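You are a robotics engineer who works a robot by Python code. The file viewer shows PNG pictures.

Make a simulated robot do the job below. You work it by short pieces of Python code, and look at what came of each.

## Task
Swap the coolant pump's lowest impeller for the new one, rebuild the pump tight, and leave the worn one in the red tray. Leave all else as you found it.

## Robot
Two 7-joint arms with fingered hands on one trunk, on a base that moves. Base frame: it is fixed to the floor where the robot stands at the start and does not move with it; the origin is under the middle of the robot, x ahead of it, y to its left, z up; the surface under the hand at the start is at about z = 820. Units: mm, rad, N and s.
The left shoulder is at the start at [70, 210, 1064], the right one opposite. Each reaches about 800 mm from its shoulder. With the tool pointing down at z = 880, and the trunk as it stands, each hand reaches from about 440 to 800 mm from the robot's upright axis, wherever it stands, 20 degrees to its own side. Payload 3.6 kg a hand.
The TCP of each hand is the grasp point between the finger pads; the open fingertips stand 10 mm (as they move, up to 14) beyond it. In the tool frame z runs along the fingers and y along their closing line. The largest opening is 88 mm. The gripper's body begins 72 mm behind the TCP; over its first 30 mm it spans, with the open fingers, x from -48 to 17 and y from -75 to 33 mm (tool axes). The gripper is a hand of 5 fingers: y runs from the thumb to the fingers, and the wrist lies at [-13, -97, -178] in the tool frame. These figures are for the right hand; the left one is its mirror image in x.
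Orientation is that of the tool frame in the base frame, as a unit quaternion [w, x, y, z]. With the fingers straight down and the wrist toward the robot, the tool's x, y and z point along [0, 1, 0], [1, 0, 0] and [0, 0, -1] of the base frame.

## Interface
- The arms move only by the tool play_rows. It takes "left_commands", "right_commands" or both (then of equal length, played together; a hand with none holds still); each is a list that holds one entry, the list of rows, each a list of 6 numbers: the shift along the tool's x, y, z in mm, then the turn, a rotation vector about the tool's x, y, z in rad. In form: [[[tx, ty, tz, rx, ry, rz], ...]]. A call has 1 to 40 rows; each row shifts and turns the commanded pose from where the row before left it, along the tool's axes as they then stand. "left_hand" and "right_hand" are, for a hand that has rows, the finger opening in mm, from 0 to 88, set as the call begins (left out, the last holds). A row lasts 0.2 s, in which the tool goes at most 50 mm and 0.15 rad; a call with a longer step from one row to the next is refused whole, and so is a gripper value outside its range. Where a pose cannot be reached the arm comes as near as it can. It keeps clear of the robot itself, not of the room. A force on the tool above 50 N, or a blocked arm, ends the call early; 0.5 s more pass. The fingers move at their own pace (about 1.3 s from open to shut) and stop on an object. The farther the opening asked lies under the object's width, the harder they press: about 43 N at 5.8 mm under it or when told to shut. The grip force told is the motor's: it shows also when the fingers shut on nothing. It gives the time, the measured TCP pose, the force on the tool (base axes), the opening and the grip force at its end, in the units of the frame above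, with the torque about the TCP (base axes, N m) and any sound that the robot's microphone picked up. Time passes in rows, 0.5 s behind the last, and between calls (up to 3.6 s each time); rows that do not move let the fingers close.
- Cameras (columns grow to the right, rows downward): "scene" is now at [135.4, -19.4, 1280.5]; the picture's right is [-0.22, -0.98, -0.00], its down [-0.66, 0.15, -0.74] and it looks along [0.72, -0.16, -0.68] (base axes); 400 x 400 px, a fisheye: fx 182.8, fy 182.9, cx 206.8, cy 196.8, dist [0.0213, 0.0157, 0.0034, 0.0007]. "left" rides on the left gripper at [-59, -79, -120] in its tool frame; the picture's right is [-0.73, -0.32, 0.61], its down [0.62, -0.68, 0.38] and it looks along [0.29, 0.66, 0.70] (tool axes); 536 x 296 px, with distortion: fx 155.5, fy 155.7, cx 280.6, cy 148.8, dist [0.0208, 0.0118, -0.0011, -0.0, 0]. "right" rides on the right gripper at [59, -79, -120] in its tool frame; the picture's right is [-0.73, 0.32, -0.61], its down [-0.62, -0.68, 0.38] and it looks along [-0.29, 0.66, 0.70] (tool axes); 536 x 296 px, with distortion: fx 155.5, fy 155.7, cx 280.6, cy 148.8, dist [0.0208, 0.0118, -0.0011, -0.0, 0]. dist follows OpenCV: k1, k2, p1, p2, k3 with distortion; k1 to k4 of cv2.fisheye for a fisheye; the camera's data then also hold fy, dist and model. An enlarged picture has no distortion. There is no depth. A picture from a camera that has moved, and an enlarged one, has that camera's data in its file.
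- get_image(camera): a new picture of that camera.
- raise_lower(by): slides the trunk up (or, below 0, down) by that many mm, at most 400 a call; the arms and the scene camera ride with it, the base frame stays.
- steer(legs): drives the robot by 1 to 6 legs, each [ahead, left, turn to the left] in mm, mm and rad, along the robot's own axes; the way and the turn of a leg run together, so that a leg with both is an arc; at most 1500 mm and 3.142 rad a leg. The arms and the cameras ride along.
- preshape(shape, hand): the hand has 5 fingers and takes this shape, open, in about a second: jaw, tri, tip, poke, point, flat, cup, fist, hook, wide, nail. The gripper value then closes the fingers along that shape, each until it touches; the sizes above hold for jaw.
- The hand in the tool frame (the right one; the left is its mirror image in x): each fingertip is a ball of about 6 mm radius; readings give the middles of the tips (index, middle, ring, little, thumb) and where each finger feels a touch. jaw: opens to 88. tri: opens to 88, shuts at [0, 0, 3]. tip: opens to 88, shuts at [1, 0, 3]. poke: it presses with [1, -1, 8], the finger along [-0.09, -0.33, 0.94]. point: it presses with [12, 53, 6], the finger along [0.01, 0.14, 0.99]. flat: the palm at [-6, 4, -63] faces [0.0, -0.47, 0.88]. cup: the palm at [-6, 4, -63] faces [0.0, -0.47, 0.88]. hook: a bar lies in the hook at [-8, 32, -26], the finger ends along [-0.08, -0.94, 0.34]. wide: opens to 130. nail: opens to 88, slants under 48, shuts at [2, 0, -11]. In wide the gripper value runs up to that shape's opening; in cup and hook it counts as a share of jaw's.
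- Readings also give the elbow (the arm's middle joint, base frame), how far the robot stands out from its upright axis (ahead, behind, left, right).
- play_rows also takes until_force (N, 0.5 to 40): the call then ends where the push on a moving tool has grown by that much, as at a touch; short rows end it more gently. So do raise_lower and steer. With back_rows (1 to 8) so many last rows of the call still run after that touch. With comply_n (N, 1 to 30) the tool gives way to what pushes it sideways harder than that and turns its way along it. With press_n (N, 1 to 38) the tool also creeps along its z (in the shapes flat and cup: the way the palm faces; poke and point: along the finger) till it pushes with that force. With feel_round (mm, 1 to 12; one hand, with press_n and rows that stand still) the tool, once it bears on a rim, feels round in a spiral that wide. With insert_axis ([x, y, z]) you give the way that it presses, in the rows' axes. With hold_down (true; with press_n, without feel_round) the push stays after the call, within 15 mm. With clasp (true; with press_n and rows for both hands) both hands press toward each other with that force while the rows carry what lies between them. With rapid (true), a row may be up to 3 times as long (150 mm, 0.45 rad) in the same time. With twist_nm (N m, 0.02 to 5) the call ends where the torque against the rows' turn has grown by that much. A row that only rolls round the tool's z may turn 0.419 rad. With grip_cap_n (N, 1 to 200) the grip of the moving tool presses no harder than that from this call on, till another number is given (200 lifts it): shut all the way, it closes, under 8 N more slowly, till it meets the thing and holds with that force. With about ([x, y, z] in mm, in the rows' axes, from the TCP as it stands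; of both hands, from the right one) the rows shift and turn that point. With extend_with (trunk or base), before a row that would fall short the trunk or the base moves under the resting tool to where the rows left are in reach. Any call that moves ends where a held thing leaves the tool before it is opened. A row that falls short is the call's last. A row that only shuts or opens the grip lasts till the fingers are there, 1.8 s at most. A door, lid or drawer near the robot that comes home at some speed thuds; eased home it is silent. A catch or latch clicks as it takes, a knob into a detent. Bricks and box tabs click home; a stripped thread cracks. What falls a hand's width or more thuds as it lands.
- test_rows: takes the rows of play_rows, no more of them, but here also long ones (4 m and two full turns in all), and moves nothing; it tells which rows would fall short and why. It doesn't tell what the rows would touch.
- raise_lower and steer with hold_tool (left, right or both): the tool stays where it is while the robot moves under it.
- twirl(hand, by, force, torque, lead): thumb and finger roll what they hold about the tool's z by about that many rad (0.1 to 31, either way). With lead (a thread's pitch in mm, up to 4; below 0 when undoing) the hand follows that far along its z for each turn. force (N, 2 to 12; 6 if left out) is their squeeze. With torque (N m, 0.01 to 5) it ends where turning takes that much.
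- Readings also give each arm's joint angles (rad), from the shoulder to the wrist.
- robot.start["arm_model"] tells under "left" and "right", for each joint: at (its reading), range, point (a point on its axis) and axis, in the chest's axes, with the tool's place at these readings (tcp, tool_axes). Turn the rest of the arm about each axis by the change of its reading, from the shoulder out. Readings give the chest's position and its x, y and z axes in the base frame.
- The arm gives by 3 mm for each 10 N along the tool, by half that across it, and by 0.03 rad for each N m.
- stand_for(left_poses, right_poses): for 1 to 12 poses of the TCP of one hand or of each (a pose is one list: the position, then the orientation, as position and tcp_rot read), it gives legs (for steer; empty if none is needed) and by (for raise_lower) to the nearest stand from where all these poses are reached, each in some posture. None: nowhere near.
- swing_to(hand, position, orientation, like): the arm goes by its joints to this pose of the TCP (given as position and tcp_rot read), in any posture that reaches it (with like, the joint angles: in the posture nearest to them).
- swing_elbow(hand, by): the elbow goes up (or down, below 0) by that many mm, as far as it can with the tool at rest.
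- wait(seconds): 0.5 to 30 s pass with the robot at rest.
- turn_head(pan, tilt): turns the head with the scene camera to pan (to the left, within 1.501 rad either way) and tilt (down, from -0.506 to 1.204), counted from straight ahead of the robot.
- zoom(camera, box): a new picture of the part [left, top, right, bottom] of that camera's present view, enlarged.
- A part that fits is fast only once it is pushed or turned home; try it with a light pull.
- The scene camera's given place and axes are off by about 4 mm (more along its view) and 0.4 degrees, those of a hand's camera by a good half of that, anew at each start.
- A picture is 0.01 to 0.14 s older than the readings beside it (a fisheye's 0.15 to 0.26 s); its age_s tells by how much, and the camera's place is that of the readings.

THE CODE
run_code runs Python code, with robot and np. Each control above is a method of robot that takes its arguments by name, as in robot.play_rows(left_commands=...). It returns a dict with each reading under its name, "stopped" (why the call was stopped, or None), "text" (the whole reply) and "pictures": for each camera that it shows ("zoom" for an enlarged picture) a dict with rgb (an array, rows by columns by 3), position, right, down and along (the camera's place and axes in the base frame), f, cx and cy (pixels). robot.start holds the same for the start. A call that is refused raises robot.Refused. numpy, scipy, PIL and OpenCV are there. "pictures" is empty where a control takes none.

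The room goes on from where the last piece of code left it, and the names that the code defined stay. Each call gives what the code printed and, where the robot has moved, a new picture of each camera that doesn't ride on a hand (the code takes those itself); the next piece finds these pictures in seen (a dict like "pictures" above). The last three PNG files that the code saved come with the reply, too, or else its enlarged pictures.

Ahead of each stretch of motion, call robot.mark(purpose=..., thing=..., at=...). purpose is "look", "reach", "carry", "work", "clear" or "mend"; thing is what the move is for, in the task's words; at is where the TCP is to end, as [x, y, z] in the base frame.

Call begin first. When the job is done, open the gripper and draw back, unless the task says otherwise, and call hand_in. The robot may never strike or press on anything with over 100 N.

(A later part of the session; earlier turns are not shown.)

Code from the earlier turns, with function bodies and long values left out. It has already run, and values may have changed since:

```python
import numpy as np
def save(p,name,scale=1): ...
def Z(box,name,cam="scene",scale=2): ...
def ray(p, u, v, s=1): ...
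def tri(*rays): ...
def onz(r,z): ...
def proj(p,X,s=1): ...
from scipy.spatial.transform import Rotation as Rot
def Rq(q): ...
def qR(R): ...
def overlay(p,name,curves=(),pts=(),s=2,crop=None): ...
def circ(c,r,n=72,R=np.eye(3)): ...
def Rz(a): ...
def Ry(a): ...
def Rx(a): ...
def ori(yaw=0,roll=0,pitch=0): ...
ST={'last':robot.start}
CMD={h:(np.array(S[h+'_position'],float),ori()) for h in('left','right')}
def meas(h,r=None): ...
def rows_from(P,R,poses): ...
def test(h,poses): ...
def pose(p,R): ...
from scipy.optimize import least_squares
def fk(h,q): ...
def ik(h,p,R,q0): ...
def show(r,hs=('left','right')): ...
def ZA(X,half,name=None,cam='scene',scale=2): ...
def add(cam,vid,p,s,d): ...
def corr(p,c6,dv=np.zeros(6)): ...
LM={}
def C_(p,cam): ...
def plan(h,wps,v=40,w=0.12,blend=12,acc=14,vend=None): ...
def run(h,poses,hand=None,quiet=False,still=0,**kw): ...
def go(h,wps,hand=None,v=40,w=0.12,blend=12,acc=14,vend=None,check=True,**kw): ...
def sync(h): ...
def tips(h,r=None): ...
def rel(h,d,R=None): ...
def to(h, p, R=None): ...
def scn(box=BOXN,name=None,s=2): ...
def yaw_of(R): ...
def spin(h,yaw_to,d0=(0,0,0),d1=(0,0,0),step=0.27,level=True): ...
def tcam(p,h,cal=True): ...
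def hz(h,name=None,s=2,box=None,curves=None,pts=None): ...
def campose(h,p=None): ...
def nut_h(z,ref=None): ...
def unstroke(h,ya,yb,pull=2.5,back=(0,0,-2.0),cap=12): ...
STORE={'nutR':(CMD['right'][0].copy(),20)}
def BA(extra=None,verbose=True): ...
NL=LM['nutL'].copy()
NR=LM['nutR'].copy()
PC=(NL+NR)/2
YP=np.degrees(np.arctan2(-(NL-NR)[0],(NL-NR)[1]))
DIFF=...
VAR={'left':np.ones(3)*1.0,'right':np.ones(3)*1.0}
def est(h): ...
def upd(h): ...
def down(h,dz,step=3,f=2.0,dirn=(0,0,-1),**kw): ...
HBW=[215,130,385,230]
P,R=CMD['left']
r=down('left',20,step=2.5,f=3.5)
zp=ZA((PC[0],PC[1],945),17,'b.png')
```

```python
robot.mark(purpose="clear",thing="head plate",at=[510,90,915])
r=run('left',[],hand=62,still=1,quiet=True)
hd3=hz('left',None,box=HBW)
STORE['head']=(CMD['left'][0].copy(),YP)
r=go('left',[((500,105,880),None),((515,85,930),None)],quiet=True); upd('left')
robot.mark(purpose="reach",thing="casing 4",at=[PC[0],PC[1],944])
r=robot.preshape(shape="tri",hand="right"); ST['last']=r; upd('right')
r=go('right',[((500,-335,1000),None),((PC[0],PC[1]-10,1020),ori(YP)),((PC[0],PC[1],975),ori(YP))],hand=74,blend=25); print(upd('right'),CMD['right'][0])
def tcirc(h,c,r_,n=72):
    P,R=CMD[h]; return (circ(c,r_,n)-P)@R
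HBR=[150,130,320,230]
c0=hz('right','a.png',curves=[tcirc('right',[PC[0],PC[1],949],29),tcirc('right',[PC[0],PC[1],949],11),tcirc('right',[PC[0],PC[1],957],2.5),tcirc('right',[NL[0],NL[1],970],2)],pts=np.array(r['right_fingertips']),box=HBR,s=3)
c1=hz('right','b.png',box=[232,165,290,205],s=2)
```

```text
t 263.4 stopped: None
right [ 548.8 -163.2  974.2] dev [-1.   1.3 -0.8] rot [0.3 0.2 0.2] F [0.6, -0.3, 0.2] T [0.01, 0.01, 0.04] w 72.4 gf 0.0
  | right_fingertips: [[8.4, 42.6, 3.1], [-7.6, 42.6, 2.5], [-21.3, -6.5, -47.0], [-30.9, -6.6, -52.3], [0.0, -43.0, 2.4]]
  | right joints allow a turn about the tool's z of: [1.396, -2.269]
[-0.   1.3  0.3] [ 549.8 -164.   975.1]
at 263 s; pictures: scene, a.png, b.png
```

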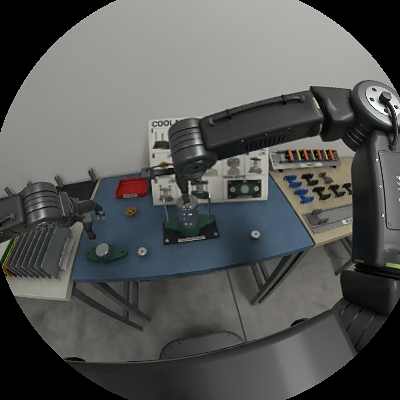

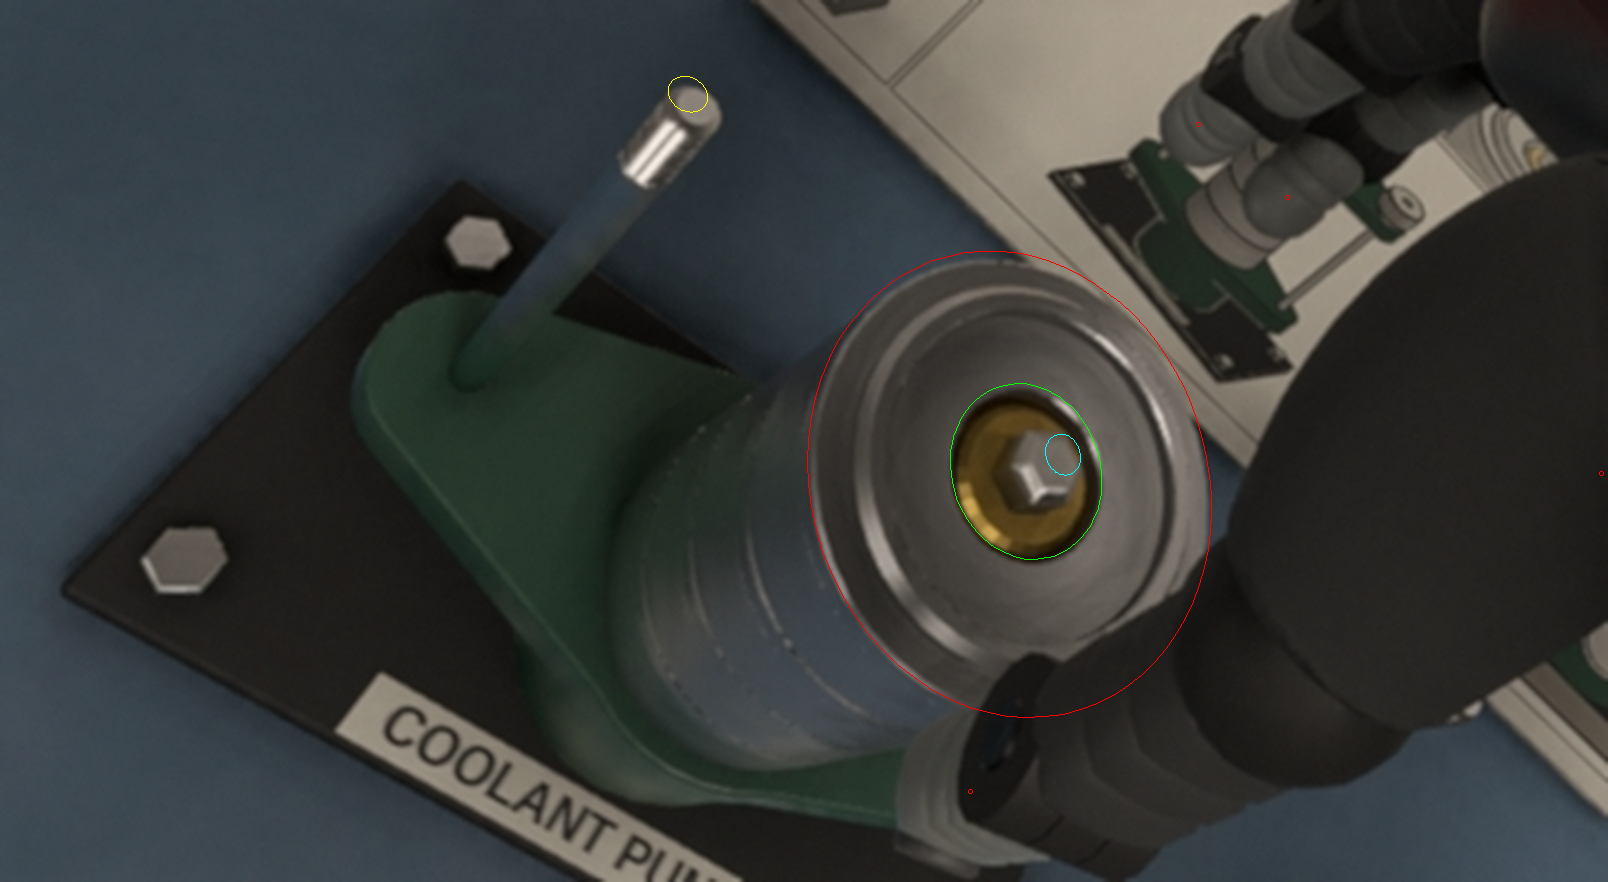

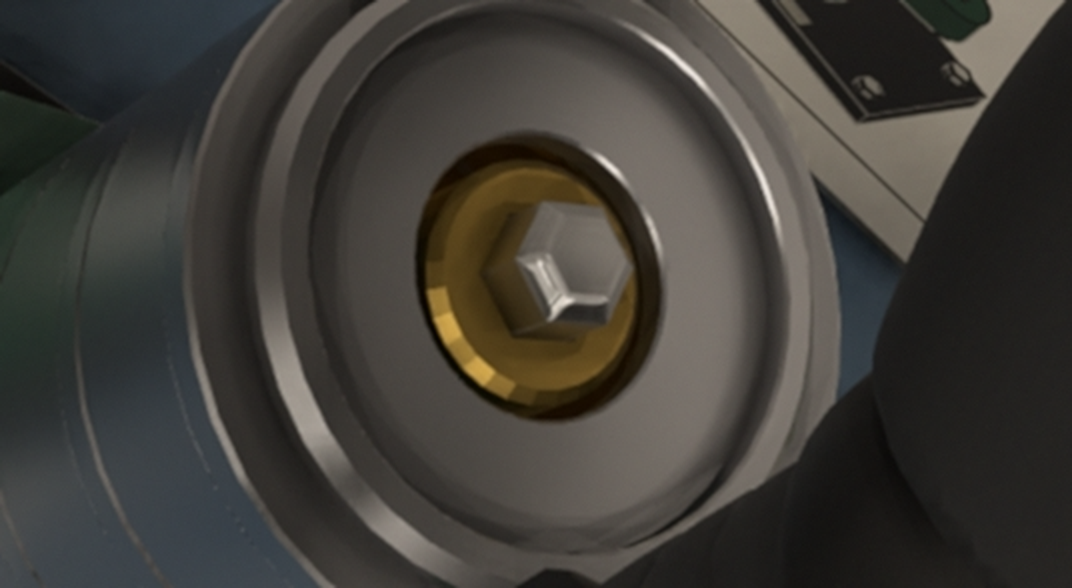

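```python
def wcam(p,h,pose=None):
    P,R=pose or CMD[h]; q=tcam(p,h); o=dict(q)
    o['position']=P+R@q['position']
    for k in('right','down','along'): o[k]=R@q[k]
    return o
def hexfit(q,uvs,z,s):
    H=np.array([onz(ray(q,*uv,s),z) for uv in uvs]); c=H.mean(0); d=H-c
    a=np.arctan2(d[:,1],d[:,0]); m=np.angle(np.exp(6j*a).mean())/6
    return c,np.linalg.norm(d,axis=1),np.degrees(m)
q=wcam(c1,'right')
print(hexfit(q,[(540,203),(605,205),(635,264),(611,323),(548,323),(516,262)],953,2))
print('tip',tri(ray(q,582,255,2),ray(C_(zp,'scene'),385,361,2)))
print('rod top',onz(ray(wcam(c0,'right'),692,100,3),970))
r=go('right',[((PC[0],PC[1],960),None),((PC[0],PC[1],943),None)],v=15,acc=8,blend=4,quiet=True); print(upd('right'))
r=run('right',[],hand=0,still=1,grip_cap_n=14)
PICK={'c4':CMD['right'][0].copy()}
HBR2=[200,125,350,225]
def casov(name,zt,s=2):
    return hz('right',name,curves=[circ([0,0,zt],28.5),circ([0,0,zt],11)],box=HBR2,s=s)
IM={}
IM['c4a']=casov('a.png',-6)
robot.mark(purpose="carry",thing="casing 4",at=[465,-450,838])
r=down('right',32,step=5,f=8,dirn=(0,0,1))
IM['c4b']=casov('b.png',-6)
ZA((PC[0],PC[1],950),22,'c.png')
```

```text
(array([ 549.3, -165.2,  953. ]), array([5.2, 5.4, 5.2, 5.1, 5.3, 5.2]), np.float64(0.13182493444785695))
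tip (array([ 549.1, -164.5,  954.8]), [0.1, 0.1])
rod top [ 551.9 -105.2  970. ]
[0.8 0.7 1.3]
t 266.0 stopped: None
right [ 550.3 -164.1  942.2] dev [ 0.2  0.2 -1.2] rot [0.3 0.2 0.2] F [-0.5, -0.1, -0.5] T [0.02, 0.03, -0.02] w 51.2 gf 13.9
  | right_mean force: [-0.17, 0.16, 0.21]
  | right_fingertips: [[6.9, 31.9, 3.2], [-8.2, 32.1, 3.3], [-21.0, -6.3, -48.7], [-29.8, -7.2, -54.6], [1.0, -32.1, 3.3]]
  | right_touch: [[7.2, 27.7, 3.4], [-7.1, 29.4, 2.9], -, -, [-0.1, -28.2, 2.4]]
  | right joints allow a turn about the tool's z of: [1.396, -2.443]
t 267.9 stopped: None
right [ 549.9 -165.4  974.3] dev [-0.2 -1.1 -1.1] rot [0.3 0.2 0.2] F [0.3, 0.3, -1.7] T [0.03, 0.01, 0.02] w 50.7 gf 13.4
  | right_fingertips: [[7.8, 30.9, 2.4], [-8.2, 32.1, 3.3], [-20.5, -3.4, -55.0], [-30.9, -4.0, -60.7], [-0.5, -32.5, 3.4]]
  | right_touch: [[6.1, 27.8, 2.8], [-6.3, 27.6, 3.6], -, -, [0.4, -27.8, 3.2]]
  | right joints allow a turn about the tool's z of: [1.396, -2.269]
at 268 s; pictures: scene, a.png, b.png, c.png
```

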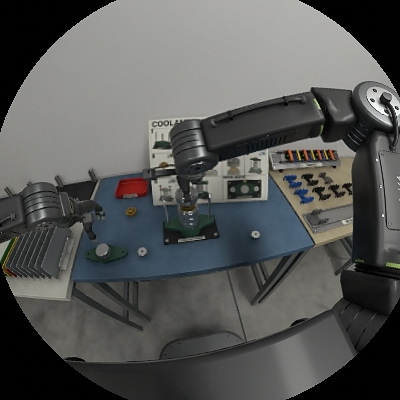

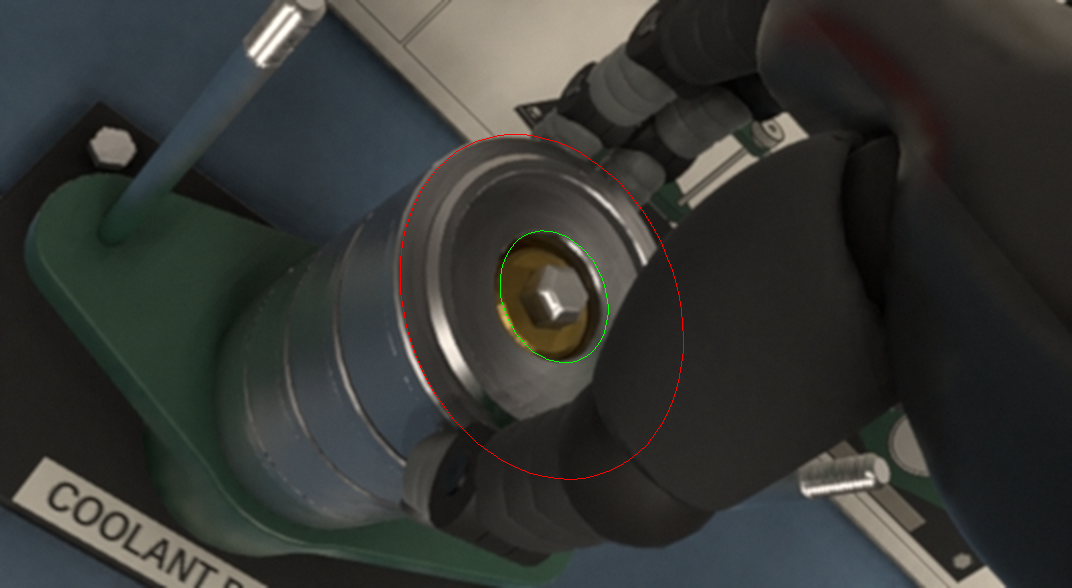

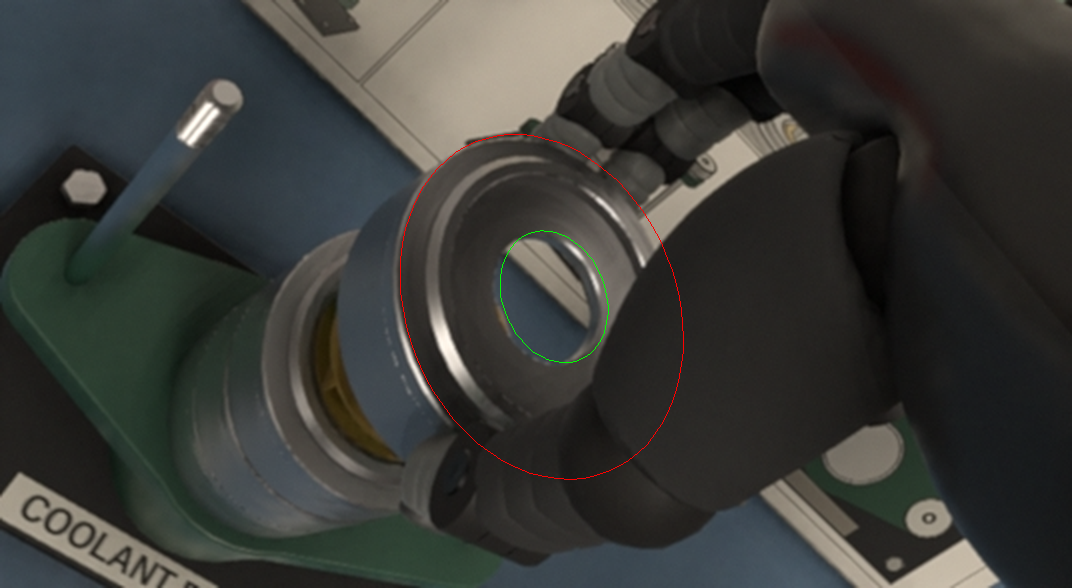

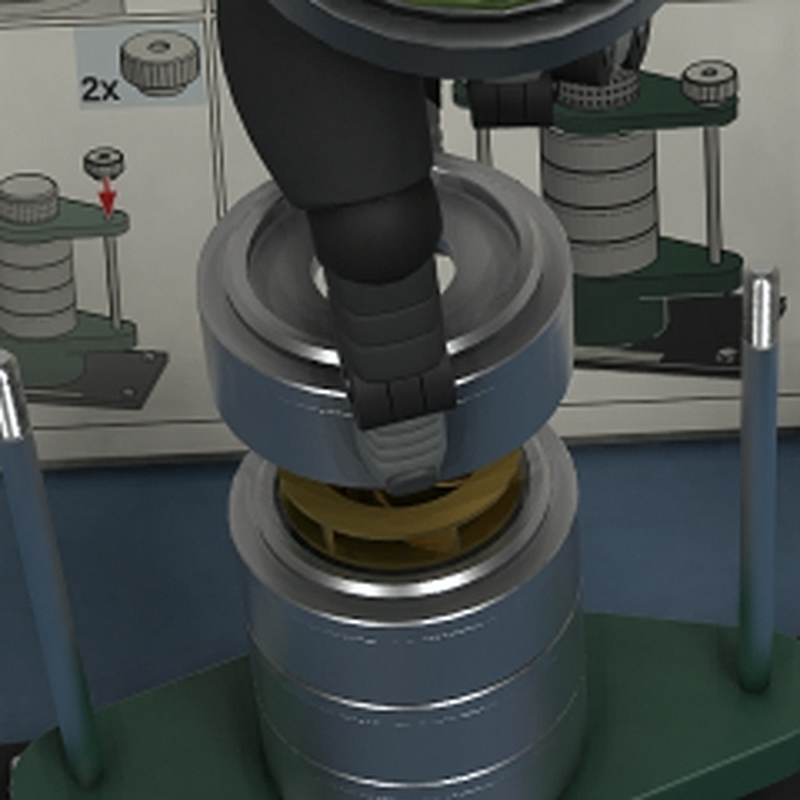

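```python
print('boardBR',onz(ray(C_(seen['scene'],'scene'),267,201),828))
def place(h,key,xy,zexp,hand,yaw=None,f=2.5,via=None,up=None,zclear=1000):
    P,R=CMD[h]; R2=R if yaw is None else ori(yaw)
    wps=[((P[0],P[1],max(P[2]+2,zclear+6)),R)]+(via or [])+[((xy[0],xy[1],zexp+75),R2),((xy[0],xy[1],zexp+7),R2)]
    r=go(h,wps,blend=18,quiet=True); upd(h)
    if r['stopped']: return r
    r=down(h,13,step=2.2,f=f,quiet=True)
    STORE[key]=(CMD[h][0].copy(),yaw_of(R2)); print(key,STORE[key])
    return r
r=place('right','c4',(456,-440),836.5,74,via=[((535,-270,1003),None)])
IM['c4c']=casov('a.png',-6)
```

```text
boardBR [ 613.7 -460.9  828. ]
t 273.2 stopped: stopped in row 5 (right hand): the force on the tool changed by as much as was asked; the commanded pose now lies on the row's line, as far along as the tool got
right [ 456.2 -440.7  836.2] dev [0. 0. 0.] rot [0. 0. 0.] F [0.1, 0.0, -0.4] T [0.01, 0.02, 0.01] w 50.1 gf 14.0
  | right_fingertips: [[7.8, 30.9, 2.4], [-8.2, 32.1, 3.3], [-20.5, -3.4, -55.0], [-30.9, -4.0, -60.7], [-0.5, -32.5, 3.4]]
  | right_touch: [[6.9, 27.9, 3.2], [-7.2, 28.5, 2.6], -, -, [0.3, -27.7, 2.3]]
  | right joints allow a turn about the tool's z of: [0.524, -2.443]
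  | stopped in row 5 (right hand): the force on the tool changed by as much as was asked; the commanded pose now lies on the row's line, as far along as the tool got
c4 (array([ 455.8, -440.2,  837.6]), np.float64(-2.261574045055206))
at 273 s; pictures: scene, a.png
```

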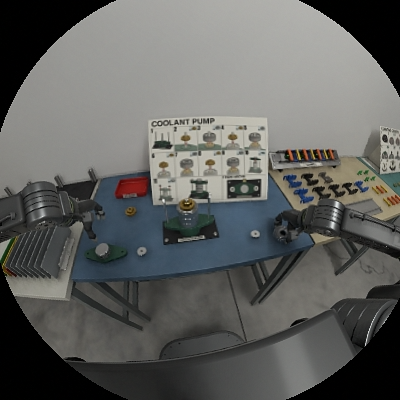

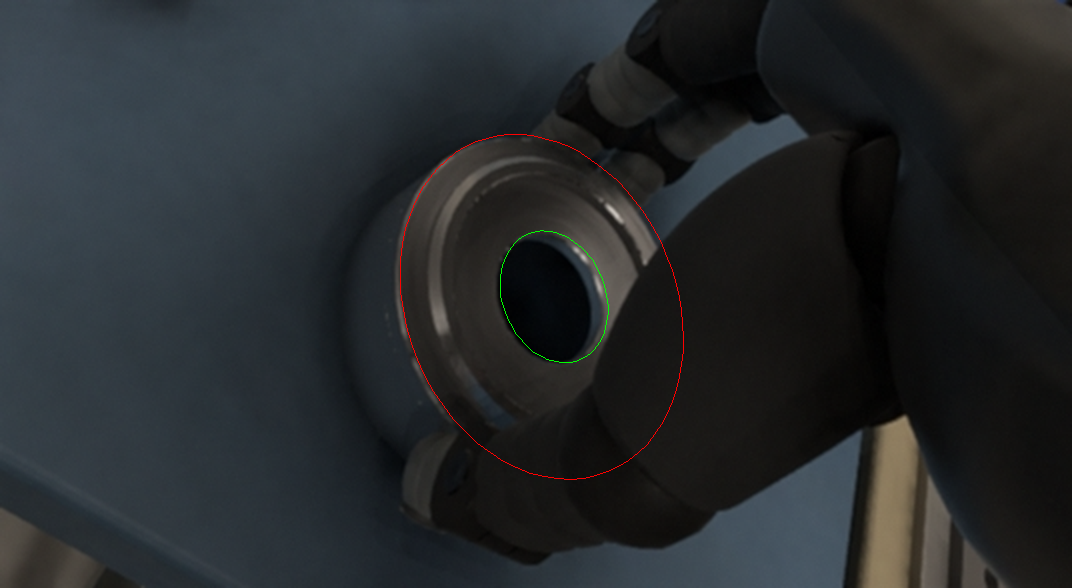

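```python
def release(h,key,hand,to,box=None,R=None):
    robot.mark(purpose="clear",thing=key,at=[float(x) for x in to])
    r=run(h,[],hand=hand,still=1,quiet=True)
    z=hz(h,None,box=box); P=CMD[h][0]; pose=CMD[h]
    r=go(h,[((P[0],P[1],P[2]+40),None),(to,R)],quiet=True); upd(h)
    return z,pose
IM['c4d']=release('right','casing 4',74,(490,-380,950),HBR2)
zp=ZA((PC[0],PC[1],938),16)
c=lambda z,r_: circ([549.5,-164.6,z],r_)
cs=[c(949,8),c(940,20),c(940,13.5),c(930,20)[20:52],c(932,23)[15:57],c(929,28.5)[15:57]]
overlay(C_(zp,'scene'),'a.png',cs,s=3)
zq=ZA((PC[0],PC[1],938),28,None,'right')
overlay(wcam(zq,'right'),'b.png',[c(949,8),c(940,20),c(930,20),c(932,23),c(929,28.5)],s=3)
```

```text
Traceback (most recent call last):
  File "code42", line 13, in <module>
    zq=ZA((PC[0],PC[1],938),28,None,'right')
  File "code14", line 8, in ZA
    z=robot.zoom(camera=cam,box=[int(round(b)) for b in box])['pictures']['zoom']
      ~~~~~~~~~~^^^^^^^^^^^^^^^^^^^^^^^^^^^^^^^^^^^^^^^^^^^^^
Refused: -5 is not a number from 0 to 296
at 277 s; pictures: scene, a.png
```

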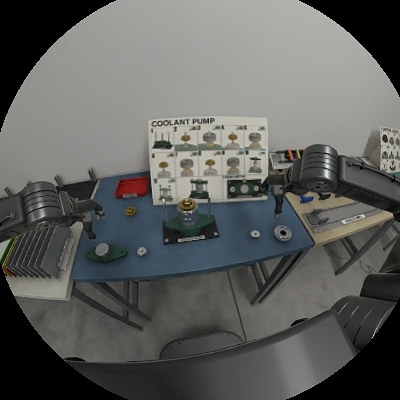

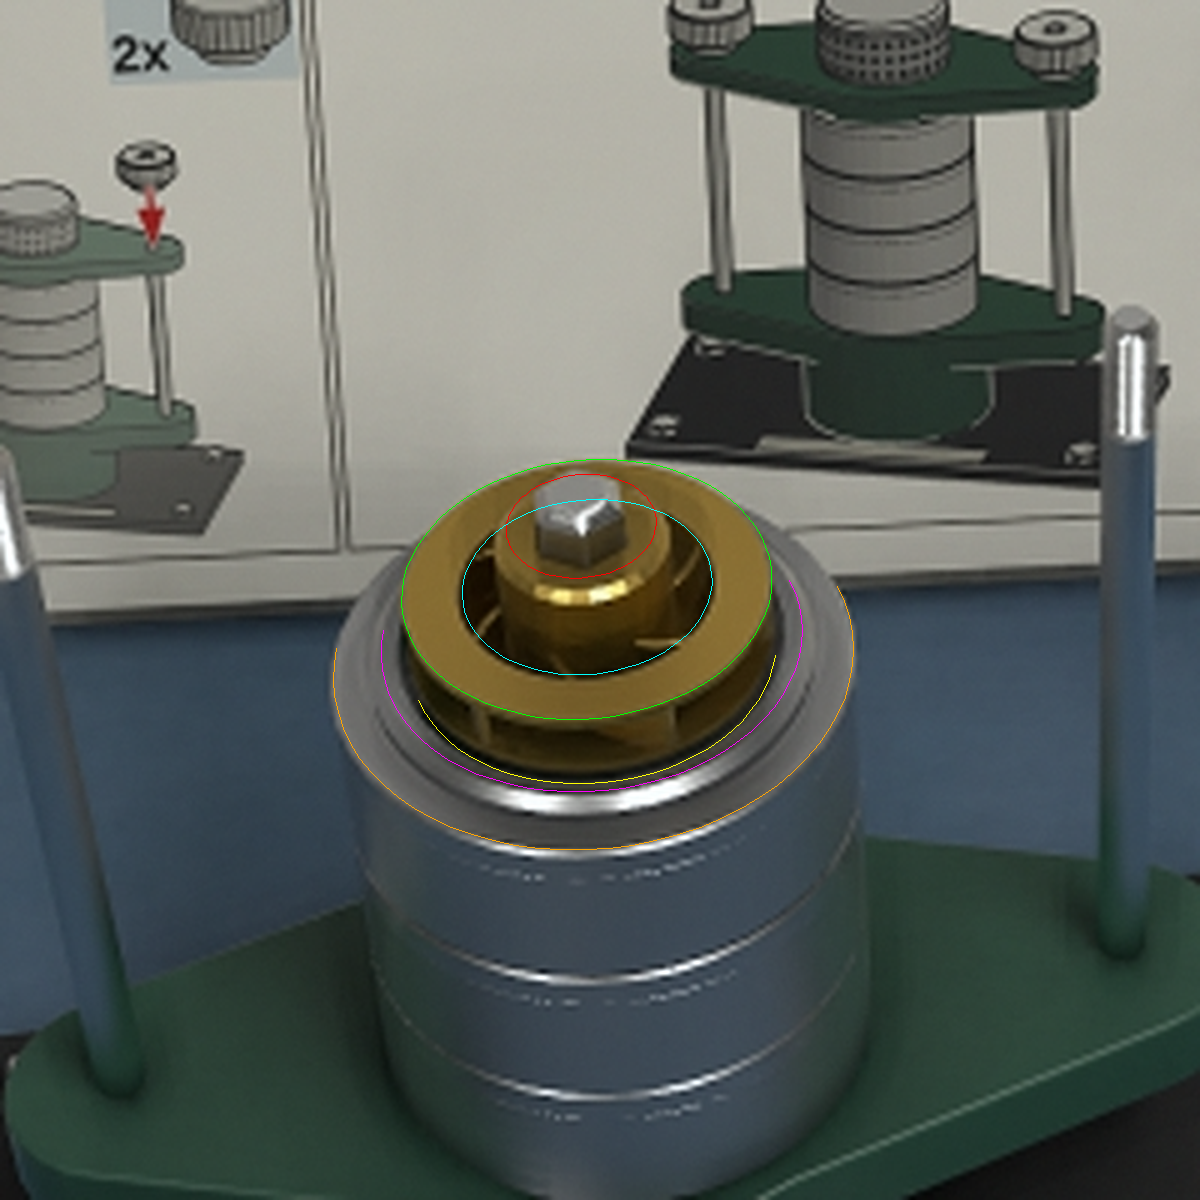

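```python
AX=np.array([549.5,-164.6])
robot.mark(purpose="reach",thing="impeller 4",at=[AX[0],AX[1],941])
r=go('left',[((530,30,1005),None),((AX[0],AX[1]+15,1012),ori(YP)),((AX[0],AX[1],962),ori(YP))],hand=54,blend=25); print(upd('left'),CMD['left'][0])
HBL=[222,148,358,224]
def impov(name,zs_,s=2,h='left',box=None):
    # zs_: tool z of the shroud's top
    return hz(h,name,curves=[circ([0,0,zs_],20),circ([0,0,zs_],13.5),circ([0,0,zs_-8.5],8.3)],box=box or HBL,s=s,pts=np.array(ST['last'][h+'_fingertips'])[[0,1,4]])
IM['i4h']=impov('a.png',CMD['left'][0][2]-940,s=3)
```

```text
t 279.6 stopped: None
left [ 550.  -163.1  964. ] dev [0.5 1.5 2. ] rot [0.  0.2 0.2] F [-0.9, 0.7, -0.6] T [-0.01, 0.0, 0.03] w 54.9 gf 0.0
  | left_fingertips: [[-6.8, 31.7, 4.0], [8.0, 32.7, 4.5], [21.5, -5.8, -46.1], [29.6, -6.2, -52.6], [-0.5, -33.9, 3.0]]
  | left joints allow a turn about the tool's z of: [2.269, -0.873]
[0.5 0.9 1. ] [ 549.6 -164.4  962.4]
at 280 s; pictures: scene, a.png
```

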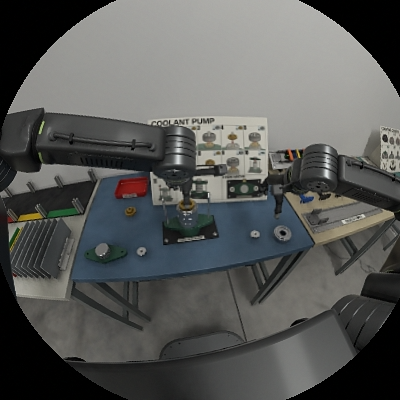

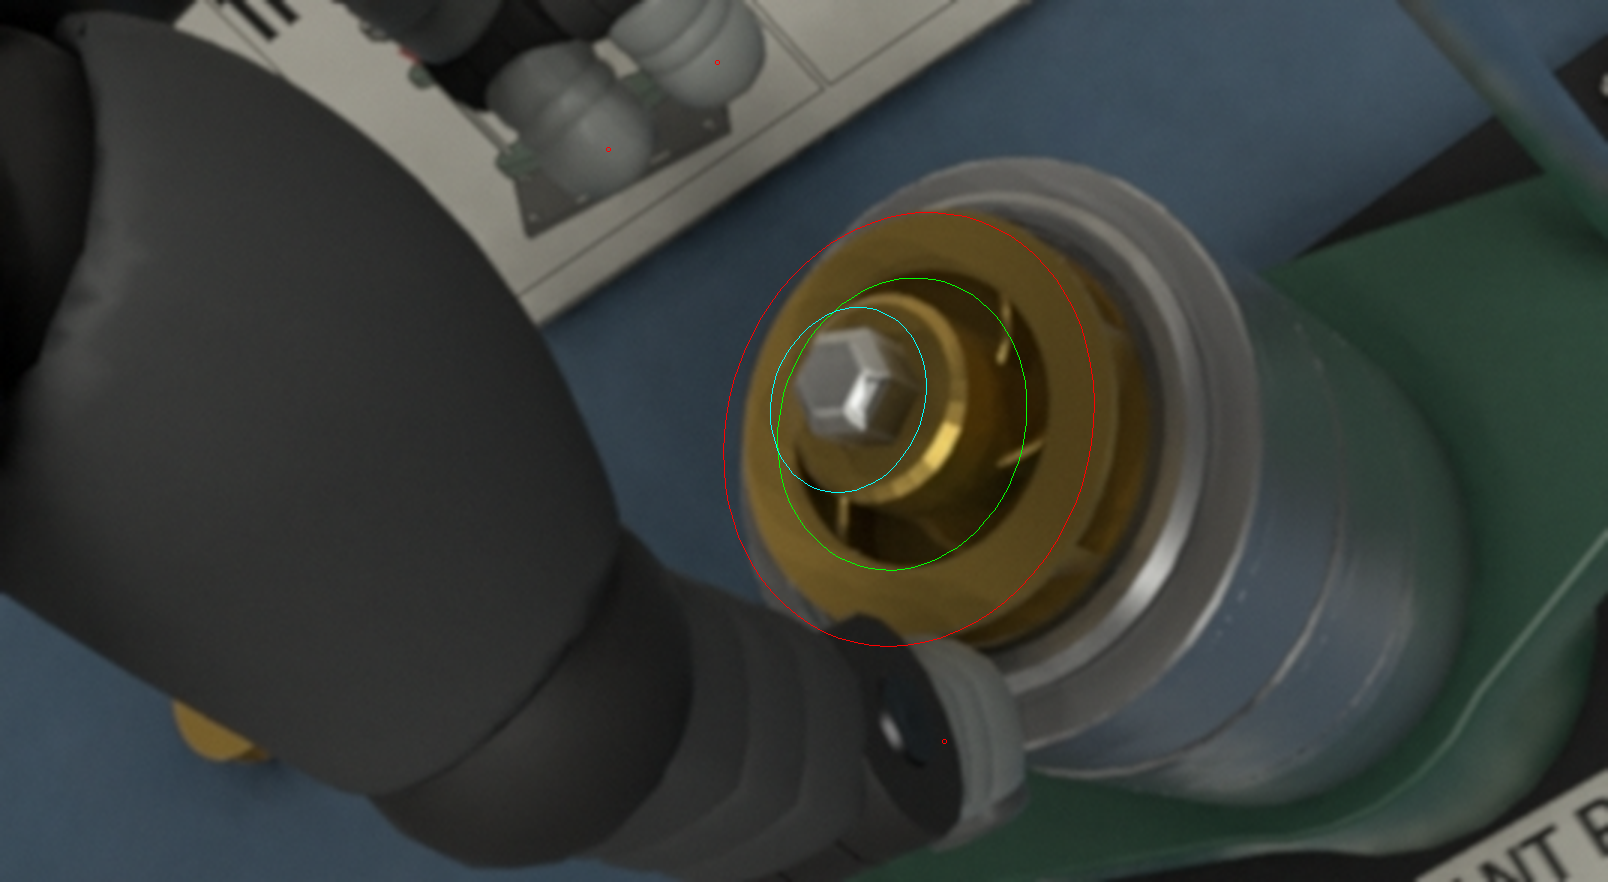

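```python
CMD['left']=(np.array([AX[0]+0.6,AX[1]+1.6,963.0]),CMD['left'][1]); VAR['left']=np.ones(3)*0.15
r=go('left',[((AX[0],AX[1],950),None),((AX[0],AX[1],941.2),None)],v=12,acc=7,blend=4,quiet=True); print(upd('left'),r['left_force'])
r=run('left',[],hand=0,still=1,grip_cap_n=9)
IM['i4a']=impov('a.png',CMD['left'][0][2]-940,s=3)
zp=ZA((PC[0],PC[1],938),16,'b.png')
```

```text
[-0.8 -1.5  0.1] [0.0, -0.3, -0.9]
t 282.6 stopped: None
left [ 549.4 -167.4  945.6] dev [ 0.1 -2.4  4.4] rot [ 0.  0. -0.] F [2.1, -0.1, 6.9] T [0.0, -0.07, 0.02] w 28.6 gf 6.8
  | left_mean force: [1.12, 0.05, 1.8]
  | left_fingertips: [[-7.2, 18.1, 2.9], [8.0, 20.4, 3.0], [21.3, -5.9, -51.2], [30.1, -6.2, -55.5], [-1.4, -18.7, 2.5]]
  | left_touch: [[-7.2, 16.7, 8.1], [5.8, 18.5, 9.0], -, -, [0.3, -20.3, 8.0]]
  | left joints allow a turn about the tool's z of: [2.269, -1.047]
at 283 s; pictures: scene, a.png, b.png
```

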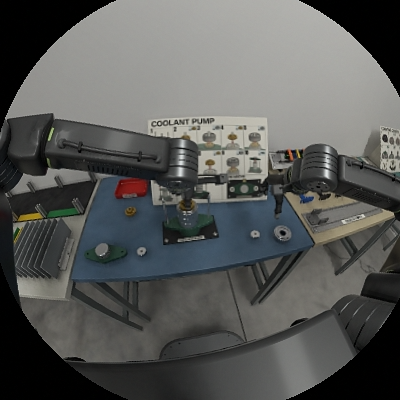

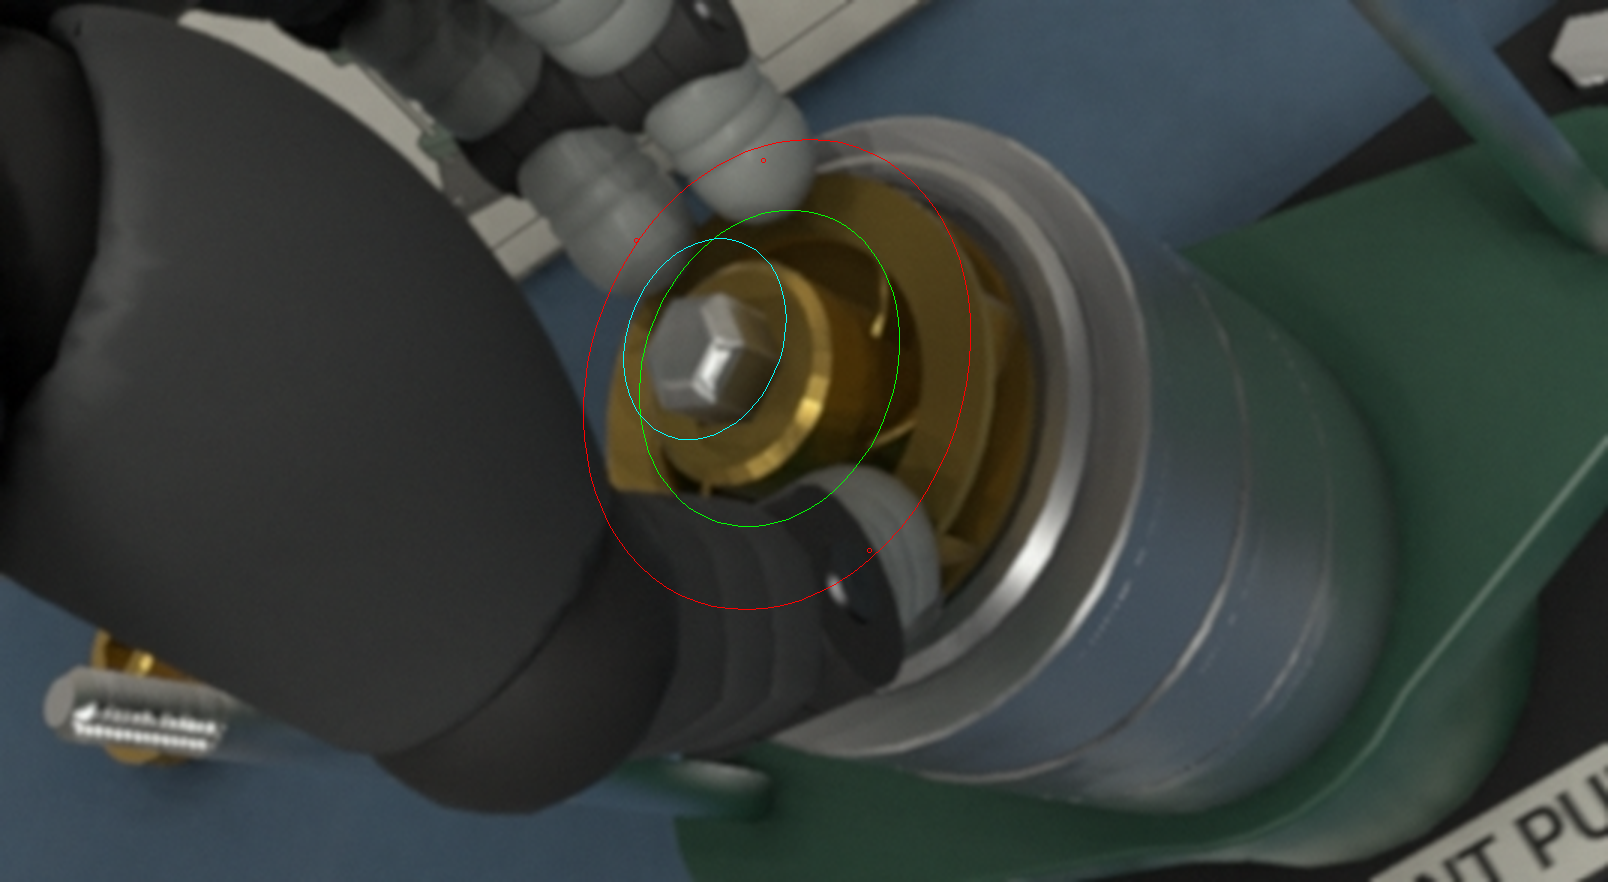

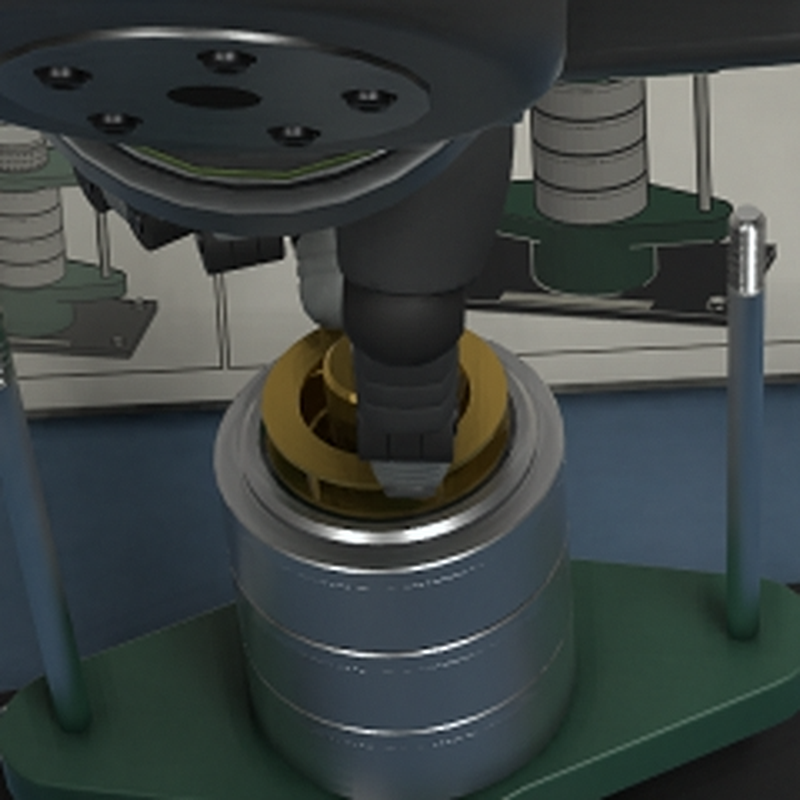

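```python
w0=hz('left',None,box=[200,120,400,232])
Pm,Rm=meas('left'); print(Pm,campose('left')[0],CMD['left'][0])
LM['shaft']=np.array([549.3,-164.6,954.8]); LM['tipL']=np.array([NL[0],NL[1],970.]); LM['tipR']=np.array([NR[0],NR[1],970.])
overlay(wcam(w0,'left',(Pm,Rm)),'a.png',[circ([*AX,940],20),circ([*AX,929],28.5)],[LM[k] for k in('shaft','tipL','tipR','boltBR','labTR','labBR','boltFR')],s=3)
print(robot.get_image(camera='left')['text'])
```

```text
[ 549.4 -167.4  945.6] [ 549.6 -166.8  944. ] [ 549.3 -165.   941.2]
taken
at 283 s; pictures: a.png
```

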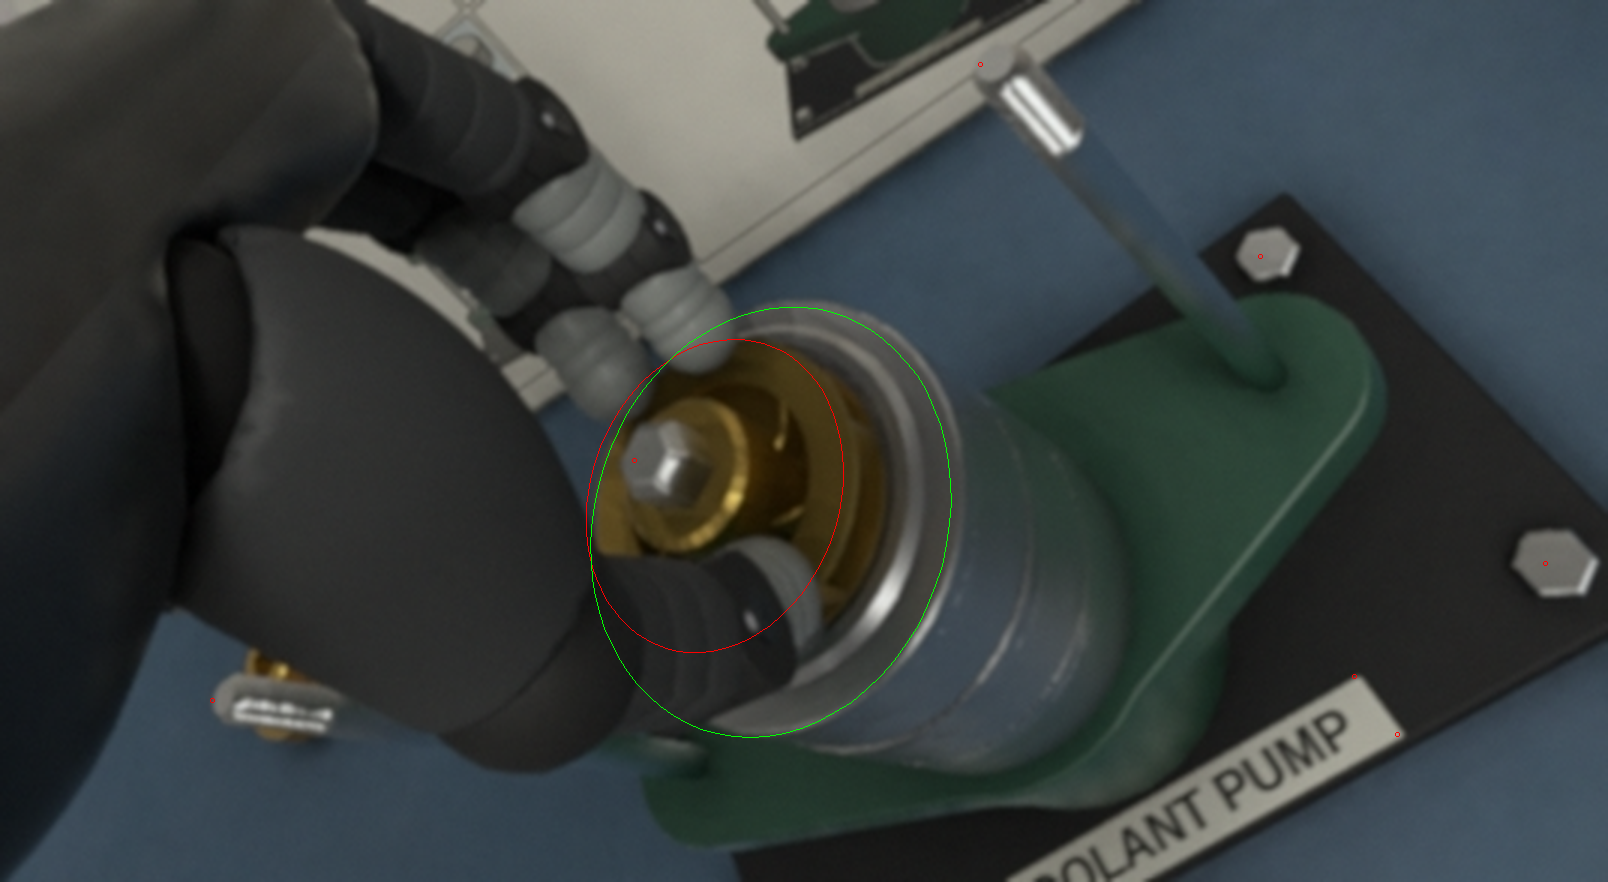

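```python
def pnp(p,h,obs,s,pose=None,rot_sd=2.0):
    P0,R0_=pose or CMD[h]
    def res(x):
        q=wcam(p,h,(P0+x[:3],Rot.from_rotvec(x[3:]/1000).as_matrix()@R0_))
        return np.r_[np.concatenate([(proj(q,LM[k] if isinstance(k,str) else np.array(k),s)-uv)/s/0.6 for k,uv in obs.items()]),x[3:]/rot_sd,x[:3]/5]
    o=least_squares(res,np.zeros(6)); sd=np.sqrt(np.diag(np.linalg.inv(o.jac.T@o.jac)))
    print('pnp',P0+o.x[:3],'rot',o.x[3:],'sd',sd[:3],'res',o.fun[:-6])
    return P0+o.x[:3],Rot.from_rotvec(o.x[3:]/1000).as_matrix()@R0_
pp=pnp(w0,'left',{'shaft':(644,461),'tipL':(224,699),'tipR':(996,64),'boltBR':(1266,253),'boltFR':(1555,562),'labTR':(1362,675),'labBR':(1405,735)},3,(Pm,Rm))
overlay(wcam(IM['i4a'],'left',pp),'a.png',[circ([*AX,940],20),circ([*AX,940],13.5),circ([*AX,948.5],8.3),circ([*AX,929],28.5),circ([*AX,932],20),circ([*AX,932],23)],s=3)
overlay(C_(zp,'scene'),'b.png',[circ([*AX,940],20),circ([*AX,929],28.5)],pp[0]+np.array(r['left_fingertips'])@pp[1].T,s=3)
```

```text
pnp [ 549.8 -166.4  946.4] rot [0.3 1.2 0.4] sd [0.2 0.1 0.2] res [ 1.  -0.6 -0.5  0.6 -0.7 -0.4  1.   1.3 -0.5  0.4 -0.1  0.2  0.2 -1. ]
at 283 s; pictures: a.png, b.png
```

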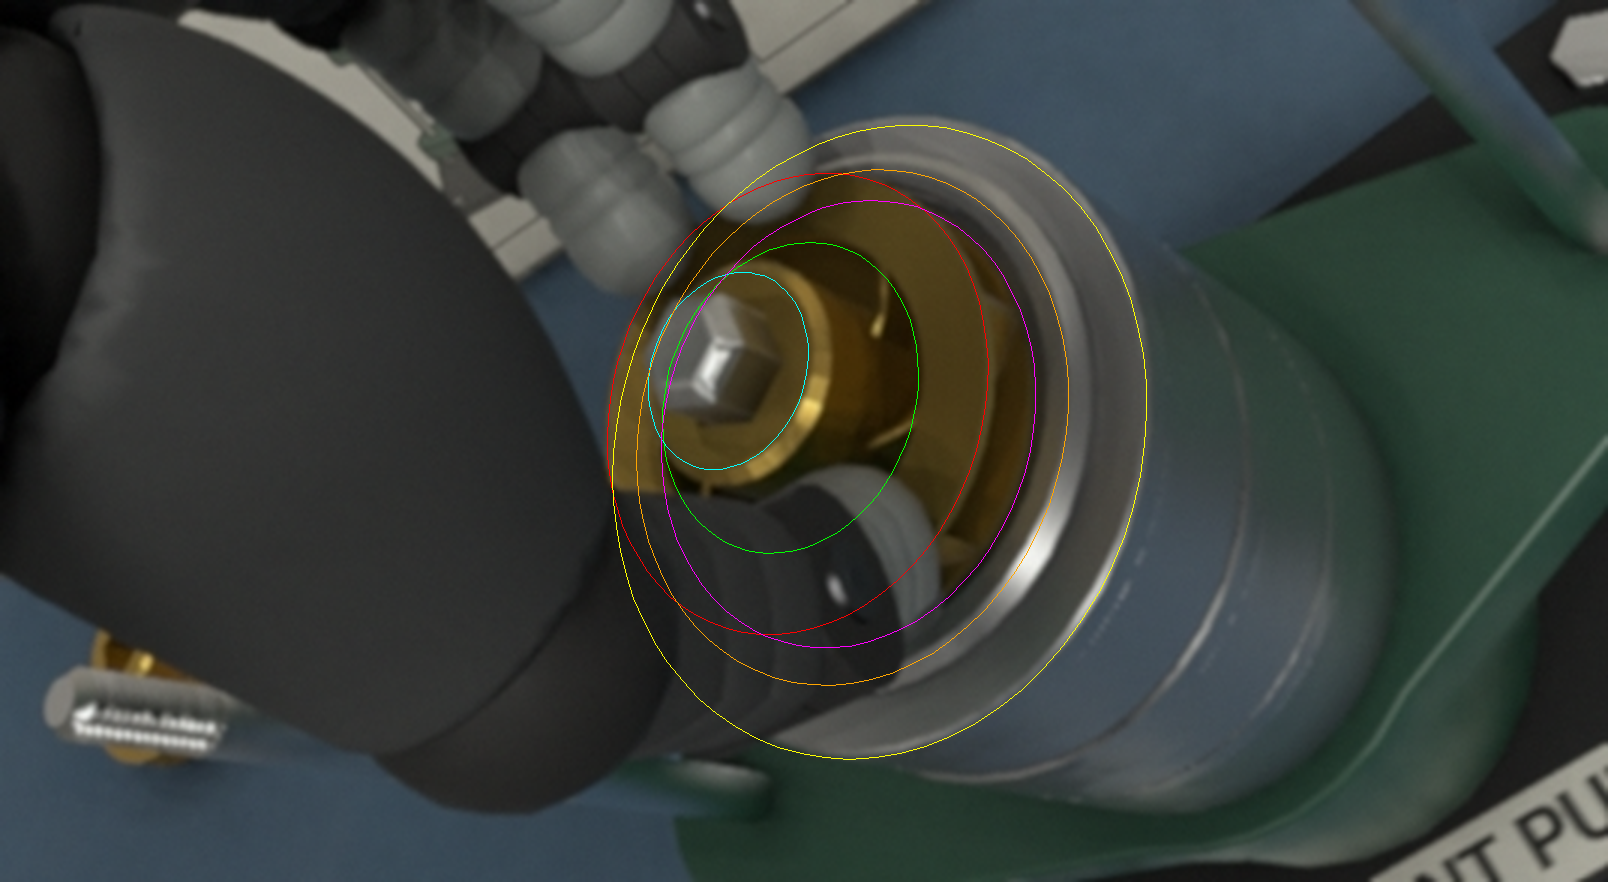

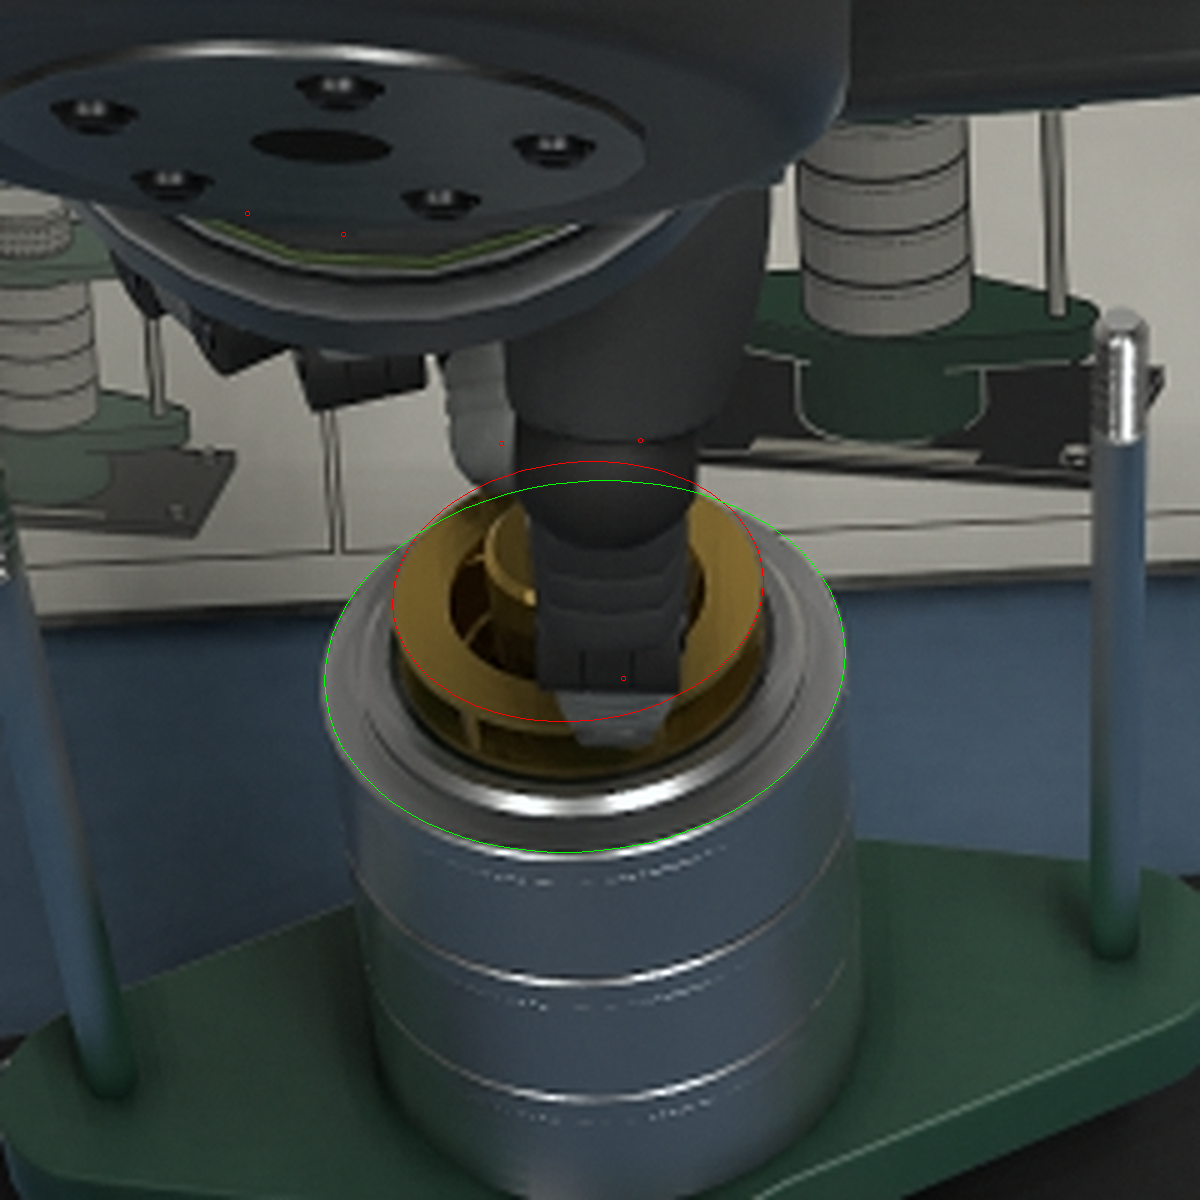

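```python
robot.mark(purpose="mend",thing="impeller 4",at=[AX[0],AX[1],946])
P,R=CMD['left']
r=run('left',[(P+[0,0.8,1.4],R),(P+[0,1.6,2.6],R)],hand=0,still=5,grip_cap_n=10)
w1=hz('left',None,box=[200,120,400,232])
Pm=np.array([549.8,-164.8,946.4])
overlay(wcam(w1,'left',(Pm,Rm)),'a.png',[circ([*AX,940],20)],[LM[k] for k in('shaft','tipL','tipR','boltBR','labTR','labBR','boltFR')],s=3)
IM['i4a']=impov('b.png',6.4,s=3)
print(campose('left')[0])
```

```text
t 284.2 stopped: None
left [ 549.5 -166.4  946.5] dev [ 0.2 -3.   2.7] rot [-0.2  0.  -0. ] F [1.9, -1.5, 4.0] T [-0.01, -0.07, -0.04] w 26.5 gf 10.1
  | left_mean force: [1.75, -1.45, 4.68]
  | left_fingertips: [[-8.2, 16.7, 2.8], [7.4, 20.6, 4.0], [20.6, -3.8, -53.6], [31.4, -4.5, -58.6], [-0.5, -17.9, 1.5]]
  | left_touch: [[-5.0, 18.0, 8.3], [5.7, 18.9, 8.7], -, -, [-0.1, -19.5, 9.0]]
  | left joints allow a turn about the tool's z of: [2.269, -1.047]
[ 549.1 -165.2  945. ]
at 284 s; pictures: scene, a.png, b.png
```

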